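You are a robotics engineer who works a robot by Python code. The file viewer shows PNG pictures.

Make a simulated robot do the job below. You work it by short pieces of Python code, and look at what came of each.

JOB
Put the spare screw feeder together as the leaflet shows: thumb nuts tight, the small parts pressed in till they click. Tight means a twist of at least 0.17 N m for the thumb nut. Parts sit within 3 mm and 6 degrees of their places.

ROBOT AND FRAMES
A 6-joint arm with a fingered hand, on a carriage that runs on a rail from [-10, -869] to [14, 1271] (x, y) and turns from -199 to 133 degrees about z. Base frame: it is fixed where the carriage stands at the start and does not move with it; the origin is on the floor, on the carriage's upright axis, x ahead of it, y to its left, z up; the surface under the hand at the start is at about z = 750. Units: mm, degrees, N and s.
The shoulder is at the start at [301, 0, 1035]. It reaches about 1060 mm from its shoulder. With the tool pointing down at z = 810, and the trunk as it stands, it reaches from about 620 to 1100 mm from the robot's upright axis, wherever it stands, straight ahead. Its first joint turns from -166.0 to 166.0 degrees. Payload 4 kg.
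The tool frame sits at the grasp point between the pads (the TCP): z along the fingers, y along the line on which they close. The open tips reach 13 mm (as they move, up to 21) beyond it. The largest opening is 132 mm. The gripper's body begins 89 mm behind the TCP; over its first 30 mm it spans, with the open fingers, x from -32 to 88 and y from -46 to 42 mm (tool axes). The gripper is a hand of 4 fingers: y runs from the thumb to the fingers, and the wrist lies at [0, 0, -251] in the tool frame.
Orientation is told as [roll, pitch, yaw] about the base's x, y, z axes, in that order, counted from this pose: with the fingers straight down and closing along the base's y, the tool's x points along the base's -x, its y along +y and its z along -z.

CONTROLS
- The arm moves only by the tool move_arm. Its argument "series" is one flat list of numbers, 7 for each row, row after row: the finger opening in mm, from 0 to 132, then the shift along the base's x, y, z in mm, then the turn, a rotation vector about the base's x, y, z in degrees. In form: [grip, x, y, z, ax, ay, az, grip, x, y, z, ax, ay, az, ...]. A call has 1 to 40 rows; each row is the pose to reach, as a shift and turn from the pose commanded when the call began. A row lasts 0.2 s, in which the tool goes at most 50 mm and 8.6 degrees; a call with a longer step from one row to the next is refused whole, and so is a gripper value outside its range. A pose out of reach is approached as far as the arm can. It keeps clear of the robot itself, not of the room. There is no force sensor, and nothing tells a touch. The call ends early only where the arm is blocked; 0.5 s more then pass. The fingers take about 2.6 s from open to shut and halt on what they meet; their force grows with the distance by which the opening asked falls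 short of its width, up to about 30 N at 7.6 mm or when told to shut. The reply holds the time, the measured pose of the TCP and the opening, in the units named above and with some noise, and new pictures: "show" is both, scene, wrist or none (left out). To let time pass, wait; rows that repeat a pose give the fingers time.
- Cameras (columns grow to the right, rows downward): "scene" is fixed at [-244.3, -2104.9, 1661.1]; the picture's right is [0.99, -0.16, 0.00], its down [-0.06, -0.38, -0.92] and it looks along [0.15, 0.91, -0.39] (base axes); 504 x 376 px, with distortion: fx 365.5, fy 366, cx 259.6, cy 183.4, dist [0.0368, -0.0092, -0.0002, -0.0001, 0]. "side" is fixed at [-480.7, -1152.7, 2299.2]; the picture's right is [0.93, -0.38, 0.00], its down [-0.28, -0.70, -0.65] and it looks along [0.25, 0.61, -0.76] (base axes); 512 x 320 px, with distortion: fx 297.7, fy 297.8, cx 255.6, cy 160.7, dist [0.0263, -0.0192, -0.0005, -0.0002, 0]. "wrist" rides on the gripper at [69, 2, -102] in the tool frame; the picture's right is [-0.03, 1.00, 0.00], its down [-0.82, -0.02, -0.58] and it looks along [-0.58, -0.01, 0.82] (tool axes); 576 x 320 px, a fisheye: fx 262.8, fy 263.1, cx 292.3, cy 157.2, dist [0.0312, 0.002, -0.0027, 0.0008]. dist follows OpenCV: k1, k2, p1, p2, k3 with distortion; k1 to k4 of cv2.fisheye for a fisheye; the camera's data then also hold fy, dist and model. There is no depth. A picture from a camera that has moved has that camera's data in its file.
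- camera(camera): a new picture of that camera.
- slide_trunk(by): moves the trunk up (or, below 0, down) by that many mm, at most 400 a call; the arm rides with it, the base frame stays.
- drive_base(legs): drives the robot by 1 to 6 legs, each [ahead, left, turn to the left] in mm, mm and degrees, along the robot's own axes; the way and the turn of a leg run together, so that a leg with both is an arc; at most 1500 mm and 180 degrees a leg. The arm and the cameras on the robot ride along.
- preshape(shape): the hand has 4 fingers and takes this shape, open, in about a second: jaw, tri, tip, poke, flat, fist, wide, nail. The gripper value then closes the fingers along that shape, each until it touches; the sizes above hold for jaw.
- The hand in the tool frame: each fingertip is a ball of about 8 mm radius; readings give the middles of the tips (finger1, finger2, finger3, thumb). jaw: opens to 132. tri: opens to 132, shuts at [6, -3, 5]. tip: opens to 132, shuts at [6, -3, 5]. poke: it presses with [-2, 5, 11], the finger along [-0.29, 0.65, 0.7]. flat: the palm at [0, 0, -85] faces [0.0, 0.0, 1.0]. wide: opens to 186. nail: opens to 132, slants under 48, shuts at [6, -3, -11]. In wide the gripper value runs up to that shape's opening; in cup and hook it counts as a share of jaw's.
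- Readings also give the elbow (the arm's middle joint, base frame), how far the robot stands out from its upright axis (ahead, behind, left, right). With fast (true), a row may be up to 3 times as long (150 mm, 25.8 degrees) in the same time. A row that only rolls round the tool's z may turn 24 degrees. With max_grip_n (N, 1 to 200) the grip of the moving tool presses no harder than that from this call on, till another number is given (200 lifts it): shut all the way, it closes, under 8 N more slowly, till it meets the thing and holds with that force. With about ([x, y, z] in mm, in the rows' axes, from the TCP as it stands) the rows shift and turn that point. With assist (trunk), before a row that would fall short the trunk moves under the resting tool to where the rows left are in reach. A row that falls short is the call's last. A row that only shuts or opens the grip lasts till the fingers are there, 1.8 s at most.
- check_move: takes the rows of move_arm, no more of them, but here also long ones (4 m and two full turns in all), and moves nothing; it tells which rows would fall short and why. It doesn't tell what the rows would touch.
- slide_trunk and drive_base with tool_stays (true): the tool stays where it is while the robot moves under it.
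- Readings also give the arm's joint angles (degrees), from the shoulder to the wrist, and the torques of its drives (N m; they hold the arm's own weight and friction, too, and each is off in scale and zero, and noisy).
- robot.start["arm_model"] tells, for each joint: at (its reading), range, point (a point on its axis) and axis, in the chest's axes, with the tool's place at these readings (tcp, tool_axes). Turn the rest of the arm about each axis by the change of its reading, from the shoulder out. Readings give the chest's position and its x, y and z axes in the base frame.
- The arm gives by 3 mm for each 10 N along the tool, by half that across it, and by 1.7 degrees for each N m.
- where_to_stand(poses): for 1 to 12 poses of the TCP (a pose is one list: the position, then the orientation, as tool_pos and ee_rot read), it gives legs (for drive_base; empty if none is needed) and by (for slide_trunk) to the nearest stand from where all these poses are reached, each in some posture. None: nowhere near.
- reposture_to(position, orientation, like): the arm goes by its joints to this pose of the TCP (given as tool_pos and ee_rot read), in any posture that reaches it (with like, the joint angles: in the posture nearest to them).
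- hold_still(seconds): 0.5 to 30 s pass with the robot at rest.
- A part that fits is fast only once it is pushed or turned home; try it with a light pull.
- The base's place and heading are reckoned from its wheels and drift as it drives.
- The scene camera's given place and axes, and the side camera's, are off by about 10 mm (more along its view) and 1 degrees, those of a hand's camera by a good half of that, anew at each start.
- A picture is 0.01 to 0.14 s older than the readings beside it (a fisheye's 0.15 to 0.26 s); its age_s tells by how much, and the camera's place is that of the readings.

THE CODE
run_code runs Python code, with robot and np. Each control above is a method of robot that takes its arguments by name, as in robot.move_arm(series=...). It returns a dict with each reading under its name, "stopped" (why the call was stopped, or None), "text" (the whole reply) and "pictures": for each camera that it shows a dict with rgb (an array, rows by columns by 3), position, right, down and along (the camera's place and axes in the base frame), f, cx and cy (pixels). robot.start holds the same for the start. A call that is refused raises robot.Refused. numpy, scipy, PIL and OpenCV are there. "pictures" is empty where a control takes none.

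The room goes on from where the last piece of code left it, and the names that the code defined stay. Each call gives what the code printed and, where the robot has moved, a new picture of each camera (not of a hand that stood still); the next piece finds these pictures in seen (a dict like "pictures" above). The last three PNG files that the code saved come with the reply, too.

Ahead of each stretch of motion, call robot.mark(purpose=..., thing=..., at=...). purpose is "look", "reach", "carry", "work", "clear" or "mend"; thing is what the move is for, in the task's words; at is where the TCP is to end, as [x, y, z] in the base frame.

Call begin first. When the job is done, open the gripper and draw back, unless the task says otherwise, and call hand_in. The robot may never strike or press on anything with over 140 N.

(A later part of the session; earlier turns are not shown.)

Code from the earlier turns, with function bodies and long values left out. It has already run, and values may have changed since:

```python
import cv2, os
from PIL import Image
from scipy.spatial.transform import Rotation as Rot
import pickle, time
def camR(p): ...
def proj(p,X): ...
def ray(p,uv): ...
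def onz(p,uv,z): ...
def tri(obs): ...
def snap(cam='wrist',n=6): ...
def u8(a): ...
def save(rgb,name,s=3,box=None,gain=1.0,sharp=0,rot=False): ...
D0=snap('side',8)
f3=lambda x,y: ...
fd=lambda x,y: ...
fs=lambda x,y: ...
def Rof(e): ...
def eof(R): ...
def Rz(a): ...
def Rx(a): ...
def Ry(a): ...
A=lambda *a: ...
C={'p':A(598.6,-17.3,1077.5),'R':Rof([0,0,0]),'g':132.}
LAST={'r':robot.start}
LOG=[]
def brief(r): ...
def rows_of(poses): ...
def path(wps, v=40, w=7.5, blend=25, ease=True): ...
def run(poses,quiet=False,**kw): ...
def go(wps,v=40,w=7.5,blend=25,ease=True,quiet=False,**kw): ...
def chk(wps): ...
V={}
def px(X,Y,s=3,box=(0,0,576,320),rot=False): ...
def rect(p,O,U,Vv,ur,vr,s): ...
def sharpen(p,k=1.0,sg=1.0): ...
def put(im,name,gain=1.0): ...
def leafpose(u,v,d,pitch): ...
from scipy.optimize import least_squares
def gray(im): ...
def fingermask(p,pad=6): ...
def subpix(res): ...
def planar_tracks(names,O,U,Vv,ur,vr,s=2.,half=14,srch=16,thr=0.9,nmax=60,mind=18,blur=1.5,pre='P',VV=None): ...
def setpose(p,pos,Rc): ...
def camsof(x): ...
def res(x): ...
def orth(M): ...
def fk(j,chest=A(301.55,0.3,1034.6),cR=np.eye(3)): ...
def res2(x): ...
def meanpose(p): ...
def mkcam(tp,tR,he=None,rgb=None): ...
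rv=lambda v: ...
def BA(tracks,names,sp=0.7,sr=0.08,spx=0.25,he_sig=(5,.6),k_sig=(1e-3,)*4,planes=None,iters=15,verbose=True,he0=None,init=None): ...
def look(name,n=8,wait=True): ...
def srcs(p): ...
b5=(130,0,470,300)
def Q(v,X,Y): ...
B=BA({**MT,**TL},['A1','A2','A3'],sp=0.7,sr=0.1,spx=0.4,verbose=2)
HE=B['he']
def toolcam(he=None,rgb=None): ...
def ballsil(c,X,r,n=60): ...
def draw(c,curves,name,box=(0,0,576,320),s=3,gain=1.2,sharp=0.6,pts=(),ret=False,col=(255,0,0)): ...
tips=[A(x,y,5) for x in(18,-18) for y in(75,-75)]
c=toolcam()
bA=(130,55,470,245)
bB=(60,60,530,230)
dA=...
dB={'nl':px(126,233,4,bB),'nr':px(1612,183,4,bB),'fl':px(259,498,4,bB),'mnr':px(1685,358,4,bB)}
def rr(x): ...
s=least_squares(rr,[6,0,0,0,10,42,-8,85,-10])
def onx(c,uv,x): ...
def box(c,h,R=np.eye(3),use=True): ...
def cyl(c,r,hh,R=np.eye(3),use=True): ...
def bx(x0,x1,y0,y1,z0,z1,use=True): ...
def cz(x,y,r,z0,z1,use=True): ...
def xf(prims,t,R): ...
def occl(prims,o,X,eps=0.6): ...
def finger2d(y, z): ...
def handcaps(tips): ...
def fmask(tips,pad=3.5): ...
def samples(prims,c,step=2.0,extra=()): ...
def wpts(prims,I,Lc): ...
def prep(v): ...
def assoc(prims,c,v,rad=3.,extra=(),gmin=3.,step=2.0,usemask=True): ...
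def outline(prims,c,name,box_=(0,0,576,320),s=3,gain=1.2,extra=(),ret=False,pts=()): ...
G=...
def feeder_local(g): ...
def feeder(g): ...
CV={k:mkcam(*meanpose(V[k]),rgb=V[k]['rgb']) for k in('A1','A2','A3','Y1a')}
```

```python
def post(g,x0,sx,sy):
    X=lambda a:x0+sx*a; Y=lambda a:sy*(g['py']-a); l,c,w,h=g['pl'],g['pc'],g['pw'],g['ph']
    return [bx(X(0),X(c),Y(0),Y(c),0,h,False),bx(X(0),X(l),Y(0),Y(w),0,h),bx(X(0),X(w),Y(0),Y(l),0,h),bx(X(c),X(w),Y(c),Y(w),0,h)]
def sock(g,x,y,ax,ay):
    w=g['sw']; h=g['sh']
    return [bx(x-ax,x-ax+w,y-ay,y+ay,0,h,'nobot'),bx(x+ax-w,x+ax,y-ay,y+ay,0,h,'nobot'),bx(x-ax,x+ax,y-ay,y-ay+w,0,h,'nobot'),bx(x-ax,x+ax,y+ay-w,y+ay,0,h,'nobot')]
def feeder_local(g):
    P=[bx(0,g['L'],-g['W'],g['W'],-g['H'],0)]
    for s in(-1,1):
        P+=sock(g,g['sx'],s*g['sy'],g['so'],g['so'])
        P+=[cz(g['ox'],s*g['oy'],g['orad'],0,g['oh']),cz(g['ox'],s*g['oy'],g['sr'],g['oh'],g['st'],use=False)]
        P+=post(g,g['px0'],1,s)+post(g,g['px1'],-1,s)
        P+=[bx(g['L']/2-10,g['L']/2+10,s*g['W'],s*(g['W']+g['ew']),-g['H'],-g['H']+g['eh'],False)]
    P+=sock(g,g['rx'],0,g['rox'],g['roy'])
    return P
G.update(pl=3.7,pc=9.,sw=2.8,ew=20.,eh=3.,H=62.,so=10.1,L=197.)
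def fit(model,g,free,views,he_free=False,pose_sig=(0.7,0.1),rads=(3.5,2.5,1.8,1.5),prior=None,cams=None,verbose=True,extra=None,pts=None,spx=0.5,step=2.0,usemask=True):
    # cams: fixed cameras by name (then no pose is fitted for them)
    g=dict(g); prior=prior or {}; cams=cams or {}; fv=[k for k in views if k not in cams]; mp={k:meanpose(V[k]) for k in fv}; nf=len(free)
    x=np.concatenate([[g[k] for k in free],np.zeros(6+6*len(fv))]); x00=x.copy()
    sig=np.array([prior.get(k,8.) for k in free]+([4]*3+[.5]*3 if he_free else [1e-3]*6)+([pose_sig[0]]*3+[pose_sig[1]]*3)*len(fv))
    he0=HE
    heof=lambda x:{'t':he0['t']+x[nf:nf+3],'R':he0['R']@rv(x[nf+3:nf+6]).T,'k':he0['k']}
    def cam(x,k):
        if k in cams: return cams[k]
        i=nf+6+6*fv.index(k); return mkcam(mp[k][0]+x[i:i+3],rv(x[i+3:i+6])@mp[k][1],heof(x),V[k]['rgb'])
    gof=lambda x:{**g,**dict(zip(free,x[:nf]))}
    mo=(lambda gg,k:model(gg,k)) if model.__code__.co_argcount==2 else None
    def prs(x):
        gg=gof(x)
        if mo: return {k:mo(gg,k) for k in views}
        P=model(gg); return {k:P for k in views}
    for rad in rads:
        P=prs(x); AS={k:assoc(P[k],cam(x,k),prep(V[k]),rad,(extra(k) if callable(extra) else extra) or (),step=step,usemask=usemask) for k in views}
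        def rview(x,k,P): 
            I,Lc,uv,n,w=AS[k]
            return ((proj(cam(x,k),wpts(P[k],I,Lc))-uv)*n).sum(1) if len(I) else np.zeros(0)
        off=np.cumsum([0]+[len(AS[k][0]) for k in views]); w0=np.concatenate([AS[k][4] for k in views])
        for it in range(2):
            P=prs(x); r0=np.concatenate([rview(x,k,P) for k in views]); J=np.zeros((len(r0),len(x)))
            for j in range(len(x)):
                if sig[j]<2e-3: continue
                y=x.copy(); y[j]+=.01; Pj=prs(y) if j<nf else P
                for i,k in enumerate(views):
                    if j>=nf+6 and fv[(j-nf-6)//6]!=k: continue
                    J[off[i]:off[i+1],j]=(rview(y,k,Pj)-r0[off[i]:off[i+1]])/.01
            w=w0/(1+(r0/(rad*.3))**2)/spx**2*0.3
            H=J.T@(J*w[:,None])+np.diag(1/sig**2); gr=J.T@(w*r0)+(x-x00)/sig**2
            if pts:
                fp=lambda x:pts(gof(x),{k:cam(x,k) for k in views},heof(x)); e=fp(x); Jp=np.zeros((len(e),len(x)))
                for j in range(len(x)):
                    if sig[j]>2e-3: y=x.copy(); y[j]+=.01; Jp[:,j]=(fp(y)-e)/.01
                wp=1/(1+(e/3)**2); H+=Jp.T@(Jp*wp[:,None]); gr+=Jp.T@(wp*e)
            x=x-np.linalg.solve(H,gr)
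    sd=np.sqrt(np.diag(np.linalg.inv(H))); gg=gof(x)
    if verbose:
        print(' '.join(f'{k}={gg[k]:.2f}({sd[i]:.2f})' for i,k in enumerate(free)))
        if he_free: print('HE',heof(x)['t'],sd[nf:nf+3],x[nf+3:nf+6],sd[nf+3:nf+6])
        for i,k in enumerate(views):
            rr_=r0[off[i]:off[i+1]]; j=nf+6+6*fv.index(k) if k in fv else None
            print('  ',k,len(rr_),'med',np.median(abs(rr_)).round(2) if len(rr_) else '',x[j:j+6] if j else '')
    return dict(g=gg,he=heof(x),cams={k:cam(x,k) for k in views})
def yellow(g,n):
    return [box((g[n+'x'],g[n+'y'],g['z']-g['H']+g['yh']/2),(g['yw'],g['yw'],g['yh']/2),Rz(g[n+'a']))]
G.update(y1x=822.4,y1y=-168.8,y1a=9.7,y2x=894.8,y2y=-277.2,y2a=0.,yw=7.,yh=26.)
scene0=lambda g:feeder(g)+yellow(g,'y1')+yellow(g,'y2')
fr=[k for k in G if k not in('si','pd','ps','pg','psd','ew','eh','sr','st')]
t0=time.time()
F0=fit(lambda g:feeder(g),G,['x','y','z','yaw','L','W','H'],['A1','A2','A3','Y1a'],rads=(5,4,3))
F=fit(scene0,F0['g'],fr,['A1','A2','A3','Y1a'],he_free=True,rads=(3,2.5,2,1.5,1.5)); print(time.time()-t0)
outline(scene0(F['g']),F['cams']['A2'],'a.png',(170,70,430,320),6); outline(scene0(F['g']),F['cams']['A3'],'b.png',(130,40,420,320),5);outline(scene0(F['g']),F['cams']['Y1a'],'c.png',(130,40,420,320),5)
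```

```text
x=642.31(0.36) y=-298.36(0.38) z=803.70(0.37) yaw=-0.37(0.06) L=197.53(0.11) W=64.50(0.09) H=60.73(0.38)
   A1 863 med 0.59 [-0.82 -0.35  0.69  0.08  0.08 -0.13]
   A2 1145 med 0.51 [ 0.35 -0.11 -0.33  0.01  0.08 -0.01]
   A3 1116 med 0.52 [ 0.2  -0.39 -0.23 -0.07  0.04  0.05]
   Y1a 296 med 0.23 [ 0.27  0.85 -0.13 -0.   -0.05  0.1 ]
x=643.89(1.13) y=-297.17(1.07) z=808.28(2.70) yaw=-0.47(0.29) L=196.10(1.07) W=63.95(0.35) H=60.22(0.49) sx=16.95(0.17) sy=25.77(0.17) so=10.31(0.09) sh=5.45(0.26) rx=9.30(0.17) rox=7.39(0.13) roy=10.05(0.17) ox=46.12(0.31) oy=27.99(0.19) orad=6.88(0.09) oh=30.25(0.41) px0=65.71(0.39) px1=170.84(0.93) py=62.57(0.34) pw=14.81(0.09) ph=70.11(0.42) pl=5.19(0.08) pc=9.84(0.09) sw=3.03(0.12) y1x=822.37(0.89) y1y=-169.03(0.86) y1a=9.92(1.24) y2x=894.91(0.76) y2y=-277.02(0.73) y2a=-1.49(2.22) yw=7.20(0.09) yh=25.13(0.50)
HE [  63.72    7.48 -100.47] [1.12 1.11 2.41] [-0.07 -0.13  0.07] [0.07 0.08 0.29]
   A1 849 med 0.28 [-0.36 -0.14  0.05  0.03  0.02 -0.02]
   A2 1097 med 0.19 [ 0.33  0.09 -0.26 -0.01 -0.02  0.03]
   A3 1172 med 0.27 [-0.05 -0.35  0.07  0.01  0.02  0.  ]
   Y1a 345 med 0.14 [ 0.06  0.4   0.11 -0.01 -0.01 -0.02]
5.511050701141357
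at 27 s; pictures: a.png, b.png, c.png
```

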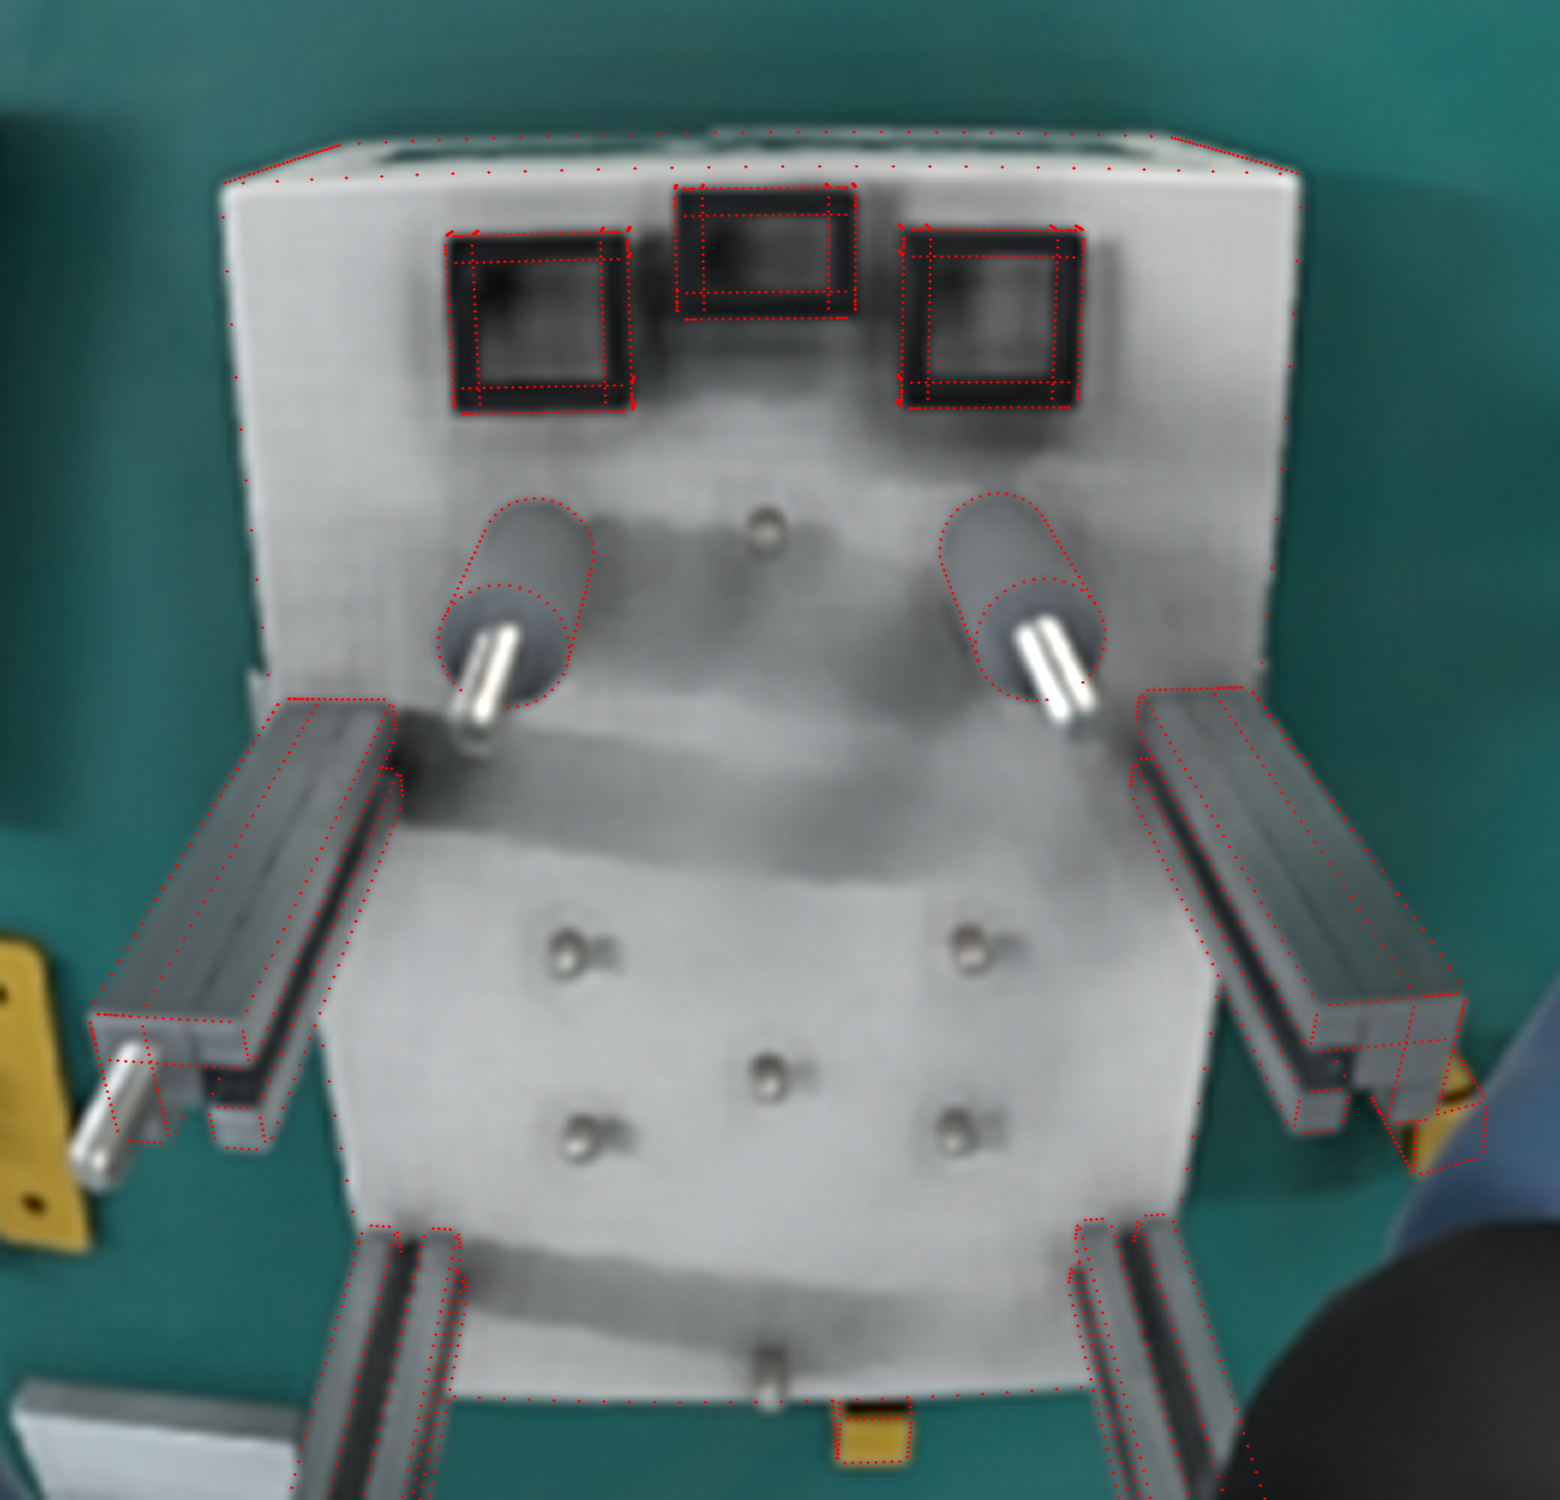

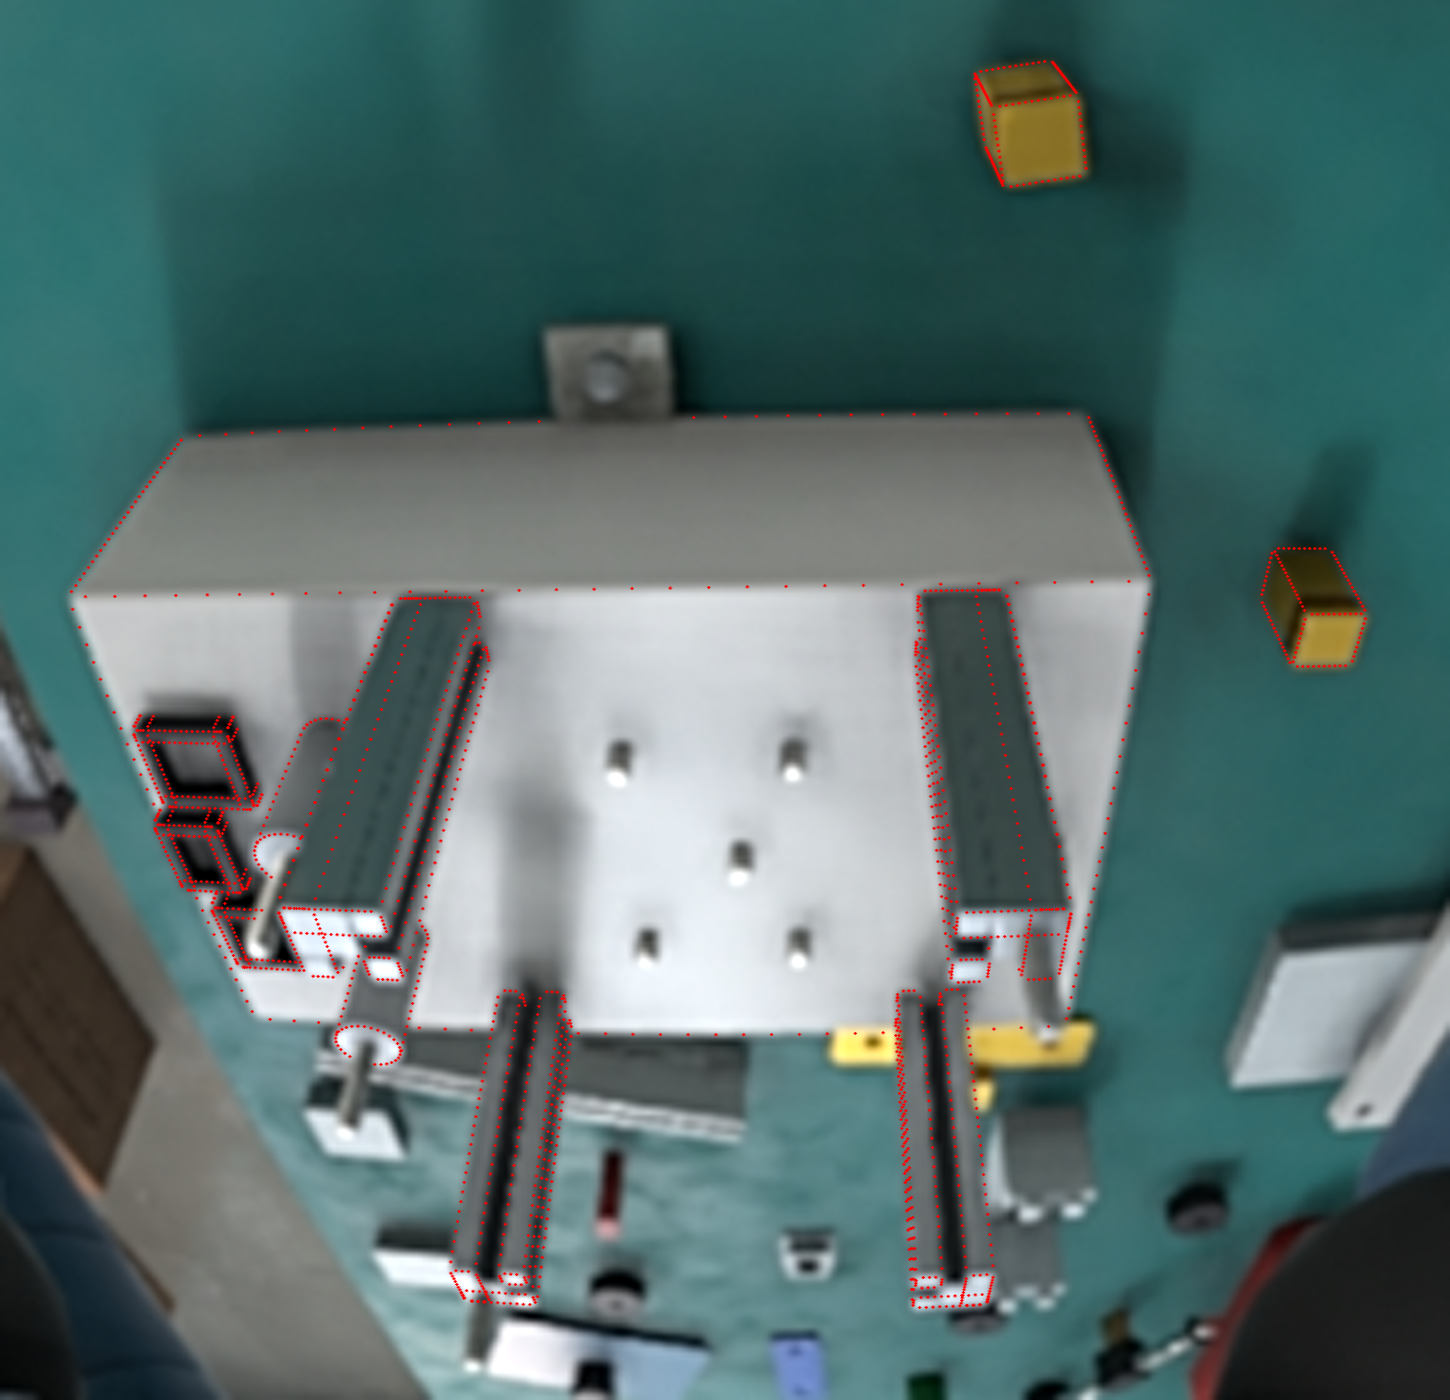

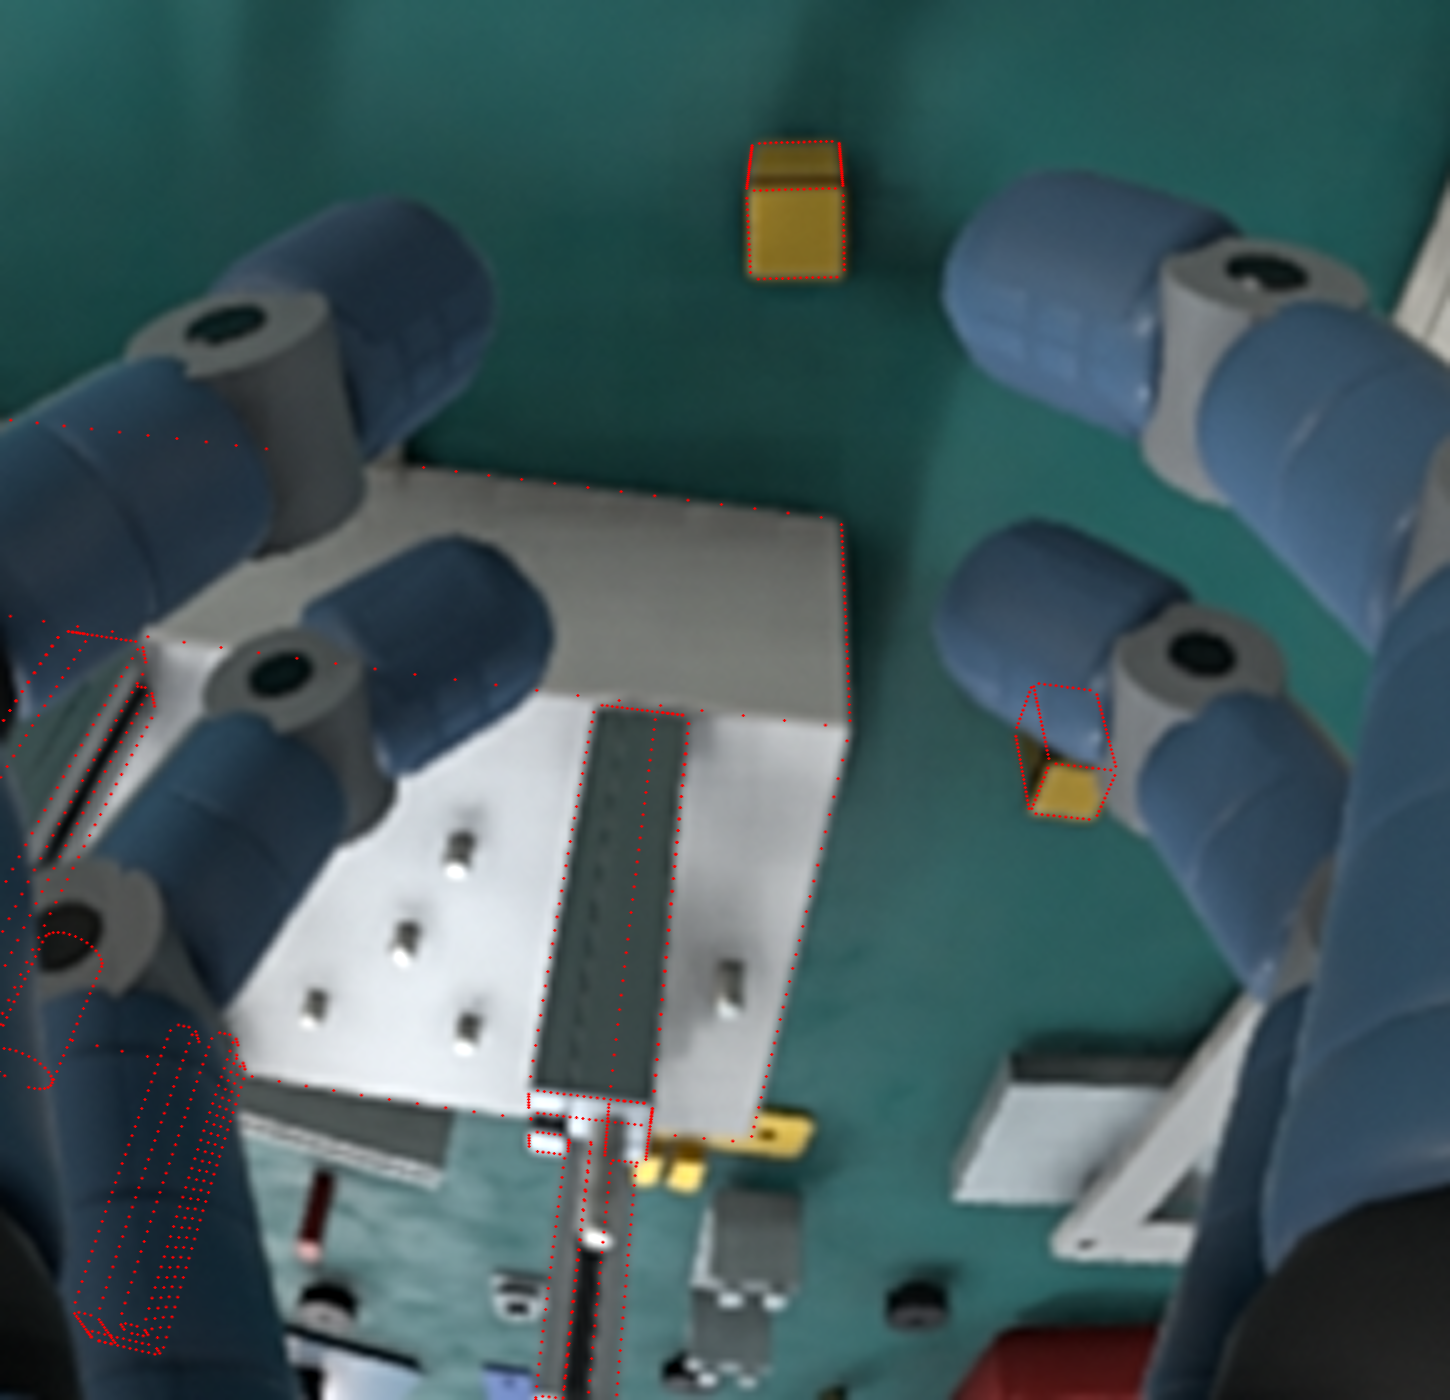

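```python
def tabprior(g,cams,he): return np.array([(g['z']-g['H']-750)/1.2,(g['L']-196)/.5,(g['W']-64)/.3])
F=fit(scene0,F['g'],fr,['A1','A2','A3','Y1a'],he_free=True,rads=(2,1.5,1.5),pts=tabprior)
G=F['g']; HE=F['he']; CV=F['cams']; TZ=G['z']-G['H']; print(TZ)
X,e=tri([(CV['A1'],px(408,154)),(CV['A3'],px(608,1425,5,b5)),(CV['Y1a'],px(578,860))]); print(X,e)
def red(g): return [box((g['x'],g['y'],TZ+g['h']/2),(g['a'],g['b'],g['h']/2),Rz(g['yaw']))]
Fr=fit(red,dict(x=X[0],y=X[1],h=X[2]-TZ,a=4,b=6.7,yaw=0),['x','y','h','a','b','yaw'],['A1','A2','A3','Y1a'],cams=CV,rads=(2.5,2,1.5,1.2),step=1,usemask=False,prior={'yaw':20})
def crops(prims,cams,X,name,half=22,s=10,gain=1.3,raw=True,extra=()):
    row=[];row2=[]
    for c in cams:
        u,v=np.round(proj(c,A(X))).astype(int); u=int(np.clip(u,half,576-half)); v=int(np.clip(v,half,320-half)); b=(u-half,v-half,u+half,v+half)
        row.append(draw(c,[],'',b,s,gain,ret=True))
        if prims: row2.append(outline(prims,c,'',b,s,gain,extra,ret=True))
    im=np.hstack(row)
    if prims: im=np.vstack([im,np.hstack(row2)]) if raw else np.hstack(row2)
    Image.fromarray(im).save(name)
crops(red(Fr['g']),[CV[k] for k in('A1','A2','A3','Y1a')],X-A(0,0,12),'a.png')
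```

```text
x=644.36(0.64) y=-297.45(1.06) z=809.22(1.13) yaw=-0.34(0.30) L=195.54(0.43) W=64.21(0.17) H=59.78(0.40) sx=17.62(0.18) sy=25.71(0.14) so=10.54(0.11) sh=8.84(0.31) rx=10.60(0.21) rox=7.36(0.18) roy=9.37(0.25) ox=45.51(0.22) oy=27.50(0.17) orad=6.91(0.11) oh=33.87(0.53) px0=65.24(0.20) px1=170.03(0.38) py=62.26(0.15) pw=14.99(0.06) ph=72.42(0.27) pl=5.23(0.09) pc=9.77(0.09) sw=3.37(0.17) y1x=821.76(0.89) y1y=-168.57(0.63) y1a=9.59(1.22) y2x=894.94(0.68) y2y=-276.40(0.74) y2a=-2.06(2.39) yw=7.14(0.08) yh=25.11(0.51)
HE [  64.8     5.34 -100.35] [0.73 1.12 1.25] [-0.4  -0.39 -0.24] [0.08 0.09 0.3 ]
   A1 884 med 0.34 [ 0.34  0.21 -0.04 -0.02  0.09 -0.06]
   A2 840 med 0.44 [-0.41 -0.39 -0.44  0.11 -0.07  0.08]
   A3 1148 med 0.38 [-0.31 -0.31  0.15 -0.04 -0.02  0.04]
   Y1a 335 med 0.21 [ 0.38  0.49  0.51 -0.    0.06 -0.07]
749.4413767998183
[ 708.11 -527.85  773.77] [array([-0.3,  0.4]), array([ 0.1, -1.6]), array([-0.5,  1.3])]
x=707.82(0.16) y=-528.95(0.50) h=24.03(0.66) a=3.63(0.16) b=6.27(0.41) yaw=-8.66(1.94)
   A1 45 med 0.95 
   A2 54 med 0.17 
   A3 39 med 0.15 
   Y1a 39 med 0.25
at 27 s; pictures: a.png
```

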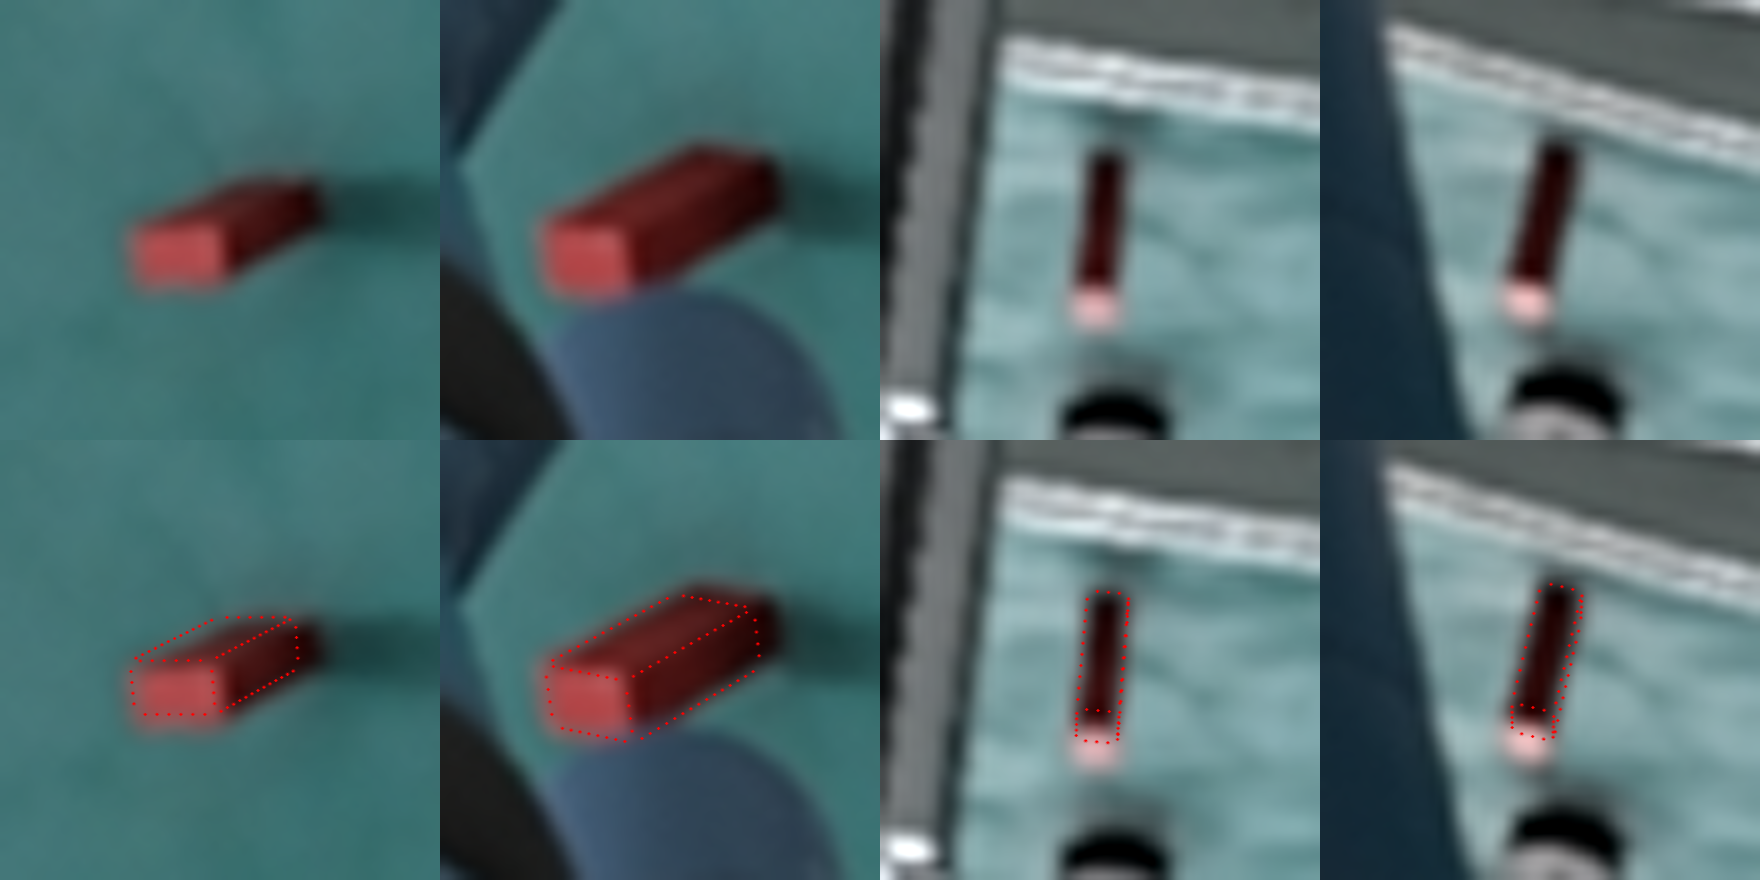

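```python
def fit(model,g,free,views,he_free=False,pose_sig=(0.7,0.1),rads=(3.5,2.5,1.8,1.5),prior=None,cams=None,verbose=True,extra=None,pts=None,spx=0.5,step=2.0,usemask=True,warm=None):
    g=dict(g); prior=prior or {}; cams=cams or {}; fv=[k for k in views if k not in cams]; mp={k:meanpose(V[k]) for k in fv}; nf=len(free)
    x=np.concatenate([[g[k] for k in free],np.zeros(6+6*len(fv))]); x00=x.copy(); he0=HE
    for i,k in enumerate(fv):
        if warm and k in warm:
            c=warm[k]; tR=orth(camR(c).T@he0['R']); tp=c['position']-tR@he0['t']; j=nf+6+6*i
            x[j:j+3]=tp-mp[k][0]; x[j+3:j+6]=Rot.from_matrix(tR@mp[k][1].T).as_rotvec(degrees=True)
    sig=np.array([prior.get(k,8.) for k in free]+([4]*3+[.5]*3 if he_free else [1e-3]*6)+([pose_sig[0]]*3+[pose_sig[1]]*3)*len(fv))
    heof=lambda x:{'t':he0['t']+x[nf:nf+3],'R':he0['R']@rv(x[nf+3:nf+6]).T,'k':he0['k']}
    def cam(x,k):
        if k in cams: return cams[k]
        i=nf+6+6*fv.index(k); return mkcam(mp[k][0]+x[i:i+3],rv(x[i+3:i+6])@mp[k][1],heof(x),V[k]['rgb'])
    gof=lambda x:{**g,**dict(zip(free,x[:nf]))}
    two=model.__code__.co_argcount==2
    def prs(x):
        gg=gof(x)
        if two: return {k:model(gg,k) for k in views}
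        P=model(gg); return {k:P for k in views}
    for rad in rads:
        P=prs(x); AS={k:assoc(P[k],cam(x,k),prep(V[k]),rad,(extra(k) if callable(extra) else extra) or (),step=step,usemask=usemask) for k in views}
        def rview(x,k,P): 
            I,Lc,uv,n,w=AS[k]
            return ((proj(cam(x,k),wpts(P[k],I,Lc))-uv)*n).sum(1) if len(I) else np.zeros(0)
        off=np.cumsum([0]+[len(AS[k][0]) for k in views]); w0=np.concatenate([AS[k][4] for k in views])
        for it in range(2):
            P=prs(x); r0=np.concatenate([rview(x,k,P) for k in views]); J=np.zeros((len(r0),len(x)))
            for j in range(len(x)):
                if sig[j]<2e-3: continue
                y=x.copy(); y[j]+=.01; Pj=prs(y) if j<nf else P
                for i,k in enumerate(views):
                    if j>=nf+6 and fv[(j-nf-6)//6]!=k: continue
                    J[off[i]:off[i+1],j]=(rview(y,k,Pj)-r0[off[i]:off[i+1]])/.01
            w=w0/(1+(r0/(rad*.3))**2)/spx**2*0.3
            H=J.T@(J*w[:,None])+np.diag(1/sig**2); gr=J.T@(w*r0)+(x-x00)/sig**2
            if pts:
                fp=lambda x:pts(gof(x),{k:cam(x,k) for k in views},heof(x)); e=fp(x); Jp=np.zeros((len(e),len(x)))
                for j in range(len(x)):
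                    if sig[j]>2e-3: y=x.copy(); y[j]+=.01; Jp[:,j]=(fp(y)-e)/.01
                wp=1/(1+(e/3)**2); H+=Jp.T@(Jp*wp[:,None]); gr+=Jp.T@(wp*e)
            x=x-np.linalg.solve(H,gr)
    sd=np.sqrt(np.diag(np.linalg.inv(H))); gg=gof(x)
    if verbose:
        print(' '.join(f'{k}={gg[k]:.2f}({sd[i]:.2f})' for i,k in enumerate(free)))
        if he_free: print('HE',heof(x)['t'],sd[nf:nf+3],x[nf+3:nf+6],sd[nf+3:nf+6])
        for i,k in enumerate(views):
            rr_=r0[off[i]:off[i+1]]; j=nf+6+6*fv.index(k) if k in fv else None
            print('  ',k,len(rr_),'med',np.median(abs(rr_)).round(2) if len(rr_) else '',x[j:j+6] if j else '')
    return dict(g=gg,he=heof(x),cams={k:cam(x,k) for k in views})
HE=B['he']; vs=['A1','A2','A3','Y1a']
F=fit(scene0,F0['g'],fr,vs,he_free=True,rads=(3,2.5,2,1.5,1.5),warm=F0['cams'],verbose=False); HE=F['he']
F=fit(scene0,F['g'],fr,vs,he_free=True,rads=(1.5,1.5,1.2),pts=tabprior,warm=F['cams'])
G=F['g']; HE=F['he']; CV=F['cams']; TZ=G['z']-G['H']; print(TZ)
Fr=fit(red,dict(x=707.8,y=-528,h=28,a=4,b=6.7,yaw=-6),['x','y','h','a','b','yaw'],vs,cams=CV,rads=(3,2.5,2,1.5,1.2),step=1,usemask=False,prior={'yaw':20})
crops(red(Fr['g']),[CV[k] for k in vs],X-A(0,0,12),'a.png')
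```

```text
x=644.17(0.63) y=-296.77(1.04) z=810.08(1.12) yaw=-0.55(0.29) L=196.00(0.41) W=63.94(0.16) H=60.13(0.39) sx=16.89(0.15) sy=25.73(0.11) so=10.33(0.07) sh=5.47(0.27) rx=9.24(0.16) rox=7.40(0.12) roy=10.04(0.17) ox=46.06(0.20) oy=27.99(0.13) orad=6.88(0.08) oh=30.18(0.39) px0=65.66(0.19) px1=170.74(0.37) py=62.55(0.14) pw=14.79(0.05) ph=70.06(0.23) pl=5.19(0.08) pc=9.83(0.08) sw=3.08(0.13) y1x=822.72(0.87) y1y=-168.92(0.63) y1a=9.65(1.29) y2x=895.11(0.68) y2y=-276.96(0.72) y2a=-1.92(2.36) yw=7.20(0.09) yh=25.09(0.50)
HE [  63.86    7.89 -102.13] [0.71 1.08 1.23] [-0.01 -0.02  0.07] [0.07 0.08 0.29]
   A1 822 med 0.27 [-0.14 -0.19  0.    0.02  0.01 -0.02]
   A2 1085 med 0.18 [ 0.12  0.13 -0.19 -0.   -0.02  0.03]
   A3 1109 med 0.25 [-0.07 -0.3   0.06  0.01  0.02  0.01]
   Y1a 329 med 0.13 [ 0.09  0.35  0.13 -0.01 -0.01 -0.02]
749.9474496815741
x=706.78(0.13) y=-526.57(0.42) h=28.85(0.53) a=3.48(0.14) b=6.56(0.36) yaw=-8.06(1.56)
   A1 55 med 0.21 
   A2 66 med 0.17 
   A3 48 med 0.2 
   Y1a 47 med 0.28
at 27 s; pictures: a.png
```

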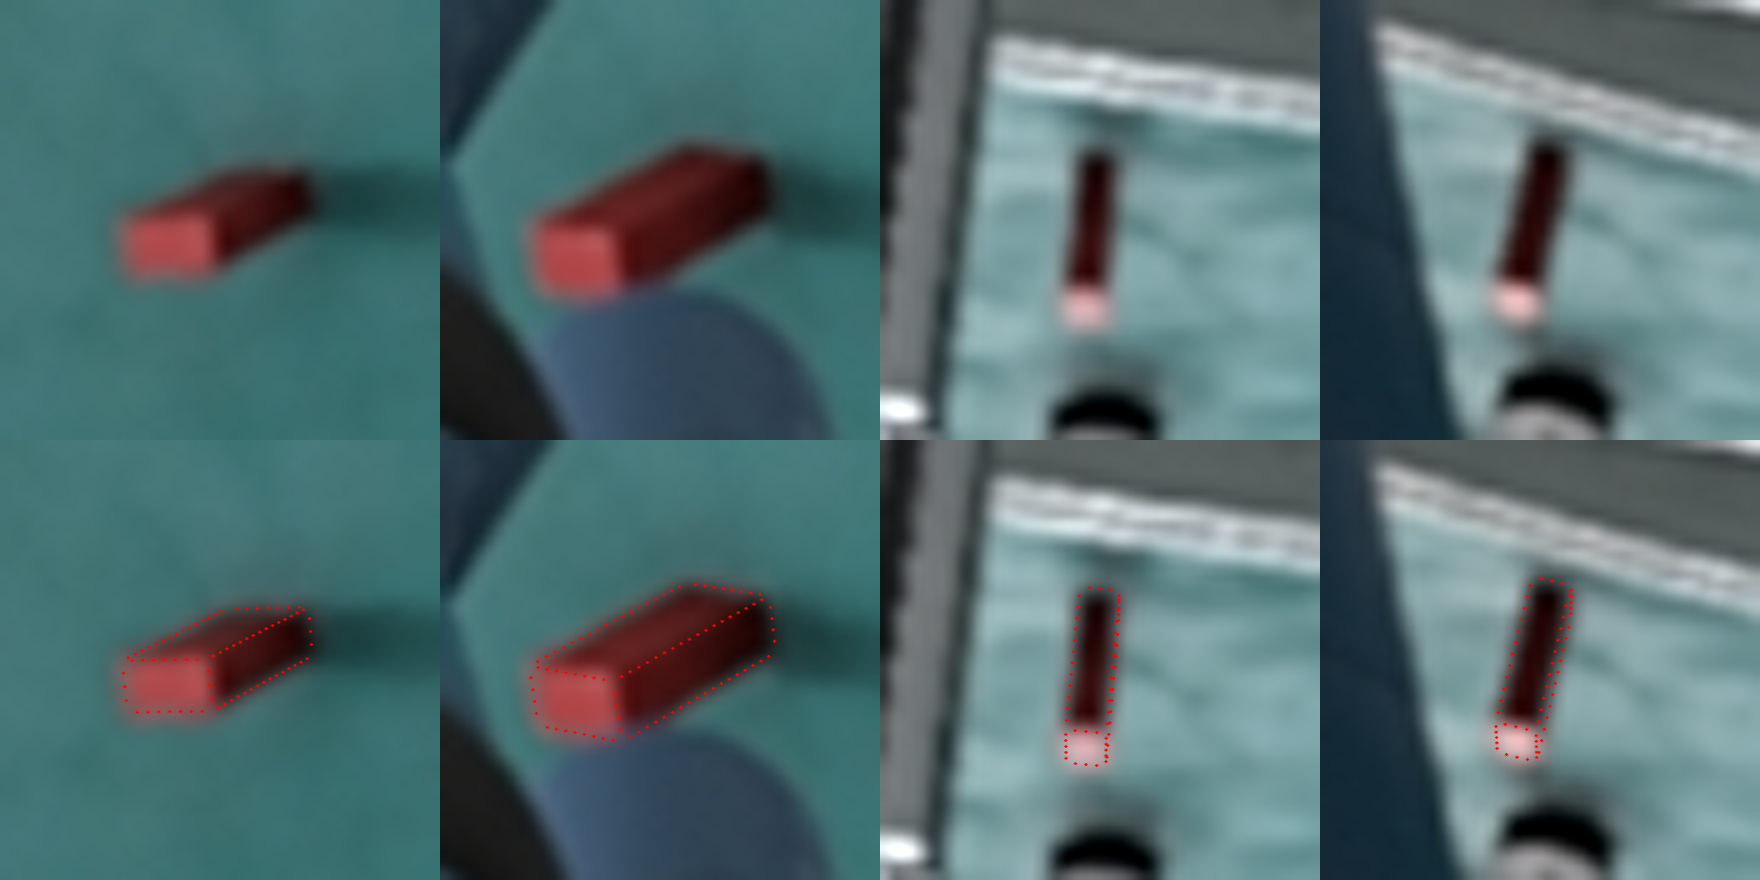

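```python
def report(cams):
    for k,c in cams.items():
        s=srcs(V[k]); print(k,*[f"{a}:{s[a][0]-c['tp']}{Rot.from_matrix(s[a][1]@c['tR'].T).as_rotvec(degrees=True)}" for a in s])
report(CV)
for cp,cR,r in LOG: print(A(r['tool_pos'])-cp, Rot.from_matrix(Rof(r['ee_rot'])@cR.T).as_rotvec(degrees=True))
```

```text
A1 cmd:[-1.5   0.11 -1.23][ 0.    0.14 -0.12] meas:[0.4  1.01 0.77][ 0.01 -0.06  0.08] cam:[ 0.68 -0.06 -0.14][-0.06 -0.01  0.16] fk:[ 0.16 -0.45 -0.03][ 0.   -0.06 -0.12]
A2 cmd:[-1.82  0.85 -0.59][ 0.    0.24 -0.1 ] meas:[0.17 0.05 0.94][ 0.    0.04 -0.  ] cam:[ 0.38 -1.3  -0.41][-0.02 -0.06  0.06] fk:[-0.06  0.48  0.47][ 0.04 -0.05 -0.12]
A3 cmd:[-1.03  1.85 -1.7 ][-0.06  0.12 -0.06] meas:[-0.33  0.55  0.3 ][-0.06 -0.08  0.14] cam:[ 0.28 -0.28 -0.12][ 0.04  0.03 -0.02] fk:[ 0.96 -0.25  0.58][ 0.01 -0.07 -0.16]
Y1a cmd:[-1.49  0.54 -2.05][-0.   -0.13  0.05] meas:[-0.09 -0.26  0.95][ 0.08 -0.02  0.15] cam:[ 0.26 -0.92 -0.09][-0.    0.07 -0.06] fk:[ 0.34 -0.33 -0.34][-0.06  0.06 -0.05]
[-1.3  0.7 -0.6] [0.  0.2 0. ]
[-0.3   0.86  1.43] [-0.32 -0.08 -0.05]
[ 0.15  1.01 -1.4 ] [ 0.18 -0.01 -0.02]
[1.86 0.81 0.06] [-0.17 -0.09 -0.21]
[-0.85 -2.01  0.76] [-0.18  0.11 -0.18]
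[ 1.8 -0.4  1.7] [-0.1 -0.3  0.1]
[ 2.3  -0.9   1.53] [-0.1  -0.2   0.03]
[ 0.6 -1.   1.6] [ 0.  -0.1  0.1]
[ 1.5 -0.8  3. ] [0.08 0.12 0.1 ]
at 27 s; pictures: none, as the robot has not moved
```

```python
OFF=A(1.45,-.85,1.4); C['p']=C['p']+OFF
for k in('A1','A2','A3','F_tip132','Y1a'): V[k]['cp']=V[k]['cp']+OFF
def gpose(P,R,px_=-18,pz=5): return A(P)-R@A(px_,0,pz)
def F2W(*p): return A(G['x'],G['y'],G['z'])+Rz(G['yaw'])@A(*p)
def W2F(P): return (A(P)-A(G['x'],G['y'],G['z']))@Rz(G['yaw'])
R=Rof([0,0,G['y1a']-90]); p=gpose((G['y1x'],G['y1y'],TZ+18),R); print(p)
robot.mark(purpose='reach',thing='first yellow part',at=list(p))
r=go([(p+A(0,0,35),R,32),(p,R,30)],v=25)
v=look('Y1b'); brief(LAST['r'])
F1=fit(scene0,G,[],['Y1b'],rads=(3,2,1.5)); c=F1['cams']['Y1b']
print('part in tool',(A(G['y1x'],G['y1y'],TZ+25)-c['tp'])@c['tR'])
outline(scene0(G),c,'a.png',(130,60,450,280),5,1.5)
```

```text
[ 819.7  -151.17  772.95]
t 29.1 pos [818.6, -151.2, 772.2] rot [-0.1, 0.1, -80.2] grip 31.4 stop None | cmd [ 819.7 -151.2  772.9] [  0.    0.  -80.3]
t 29.6 pos [819.0, -151.5, 772.7] rot [-0.1, 0.1, -80.2] grip 31.4 stop None | cmd [ 819.7 -151.2  772.9] [  0.    0.  -80.3]

   Y1b 125 med 0.25 [-0.35  0.24 -0.35  0.02  0.03  0.01]
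part in tool [-17.86   0.43  -2.92]
at 30 s; pictures: scene, wrist, side, a.png
```

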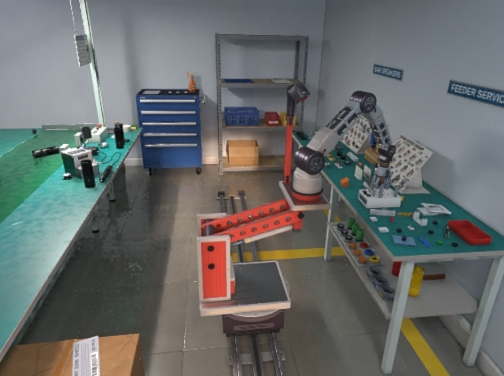

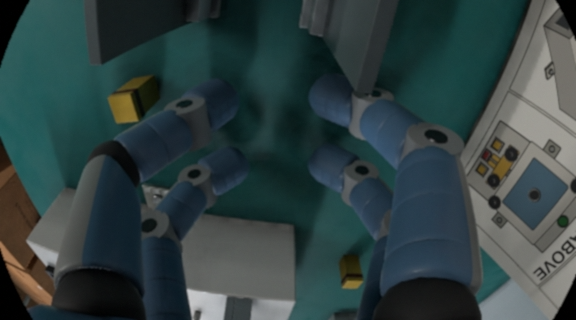

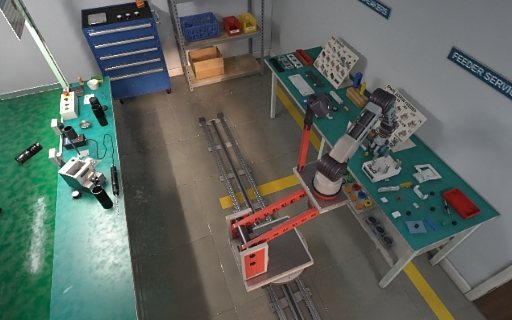

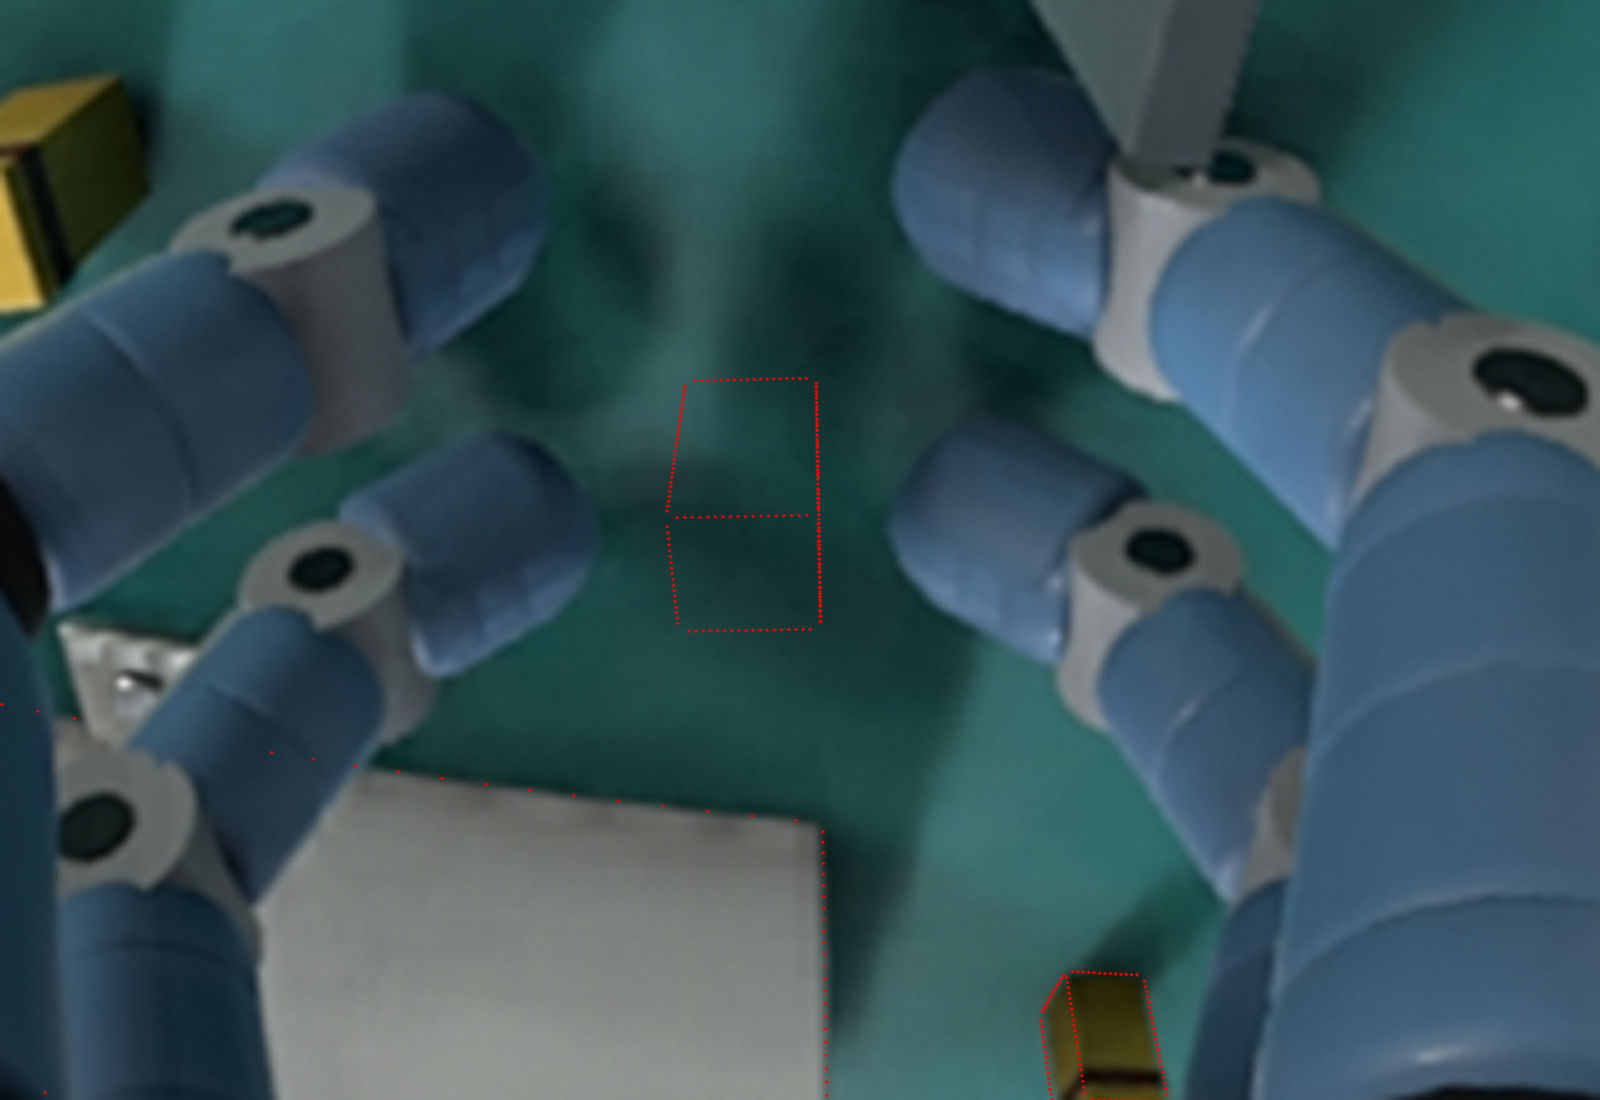

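```python
CV['Y1b']=c
print(onz(c,A(121,108),TZ+25), onz(c,A(150,87),TZ))
save(v['rgb'],'a.png',6,(60,0,420,150),1.6,0.6)
S1=snap('scene',8); D1=snap('side',8)
save(np.hstack([D0['rgb'][110:200,335:425],D1['rgb'][110:200,335:425]]),'b.png',10,None,1.2,0.8)
print(LAST['r']['text'])
```

```text
[ 744.54 -141.24  774.95] [ 748.07 -140.53  749.95]
t: 29.6
tool_pos: [819.0, -151.5, 772.7]
ee_rot: [-0.1, 0.1, -80.2]
grip_width: 31.4
shape: tip
fingertips: [[17.8, 23.0, 4.7], [-18.9, 22.6, 5.3], [-18.0, -23.0, 5.0], [18.6, -23.1, 5.1]]
joint angles: [-18.8, 42.7, 0.0, 104.8, 0.0, 32.7, 9.2]
joint torques: [0.21, -23.67, 0.18, -3.37, -0.03, 0.1, 0.01]
elbow: [596.7, -227.2, 1316.0]
trunk travel left (down, up): [-350.0, 278.0]
robot x, y, heading: [-1.1, -330.9, 0.0]
stands out: [889.0, 300.0, 1833.0, 770.0]
chest position: [296.6, -330.0, 1034.6]
chest axes: [[1.0, 0.0019, 0.0], [-0.0019, 1.0, 0.0], [0.0, 0.0, 1.0]]
at 30 s; pictures: b.png
```

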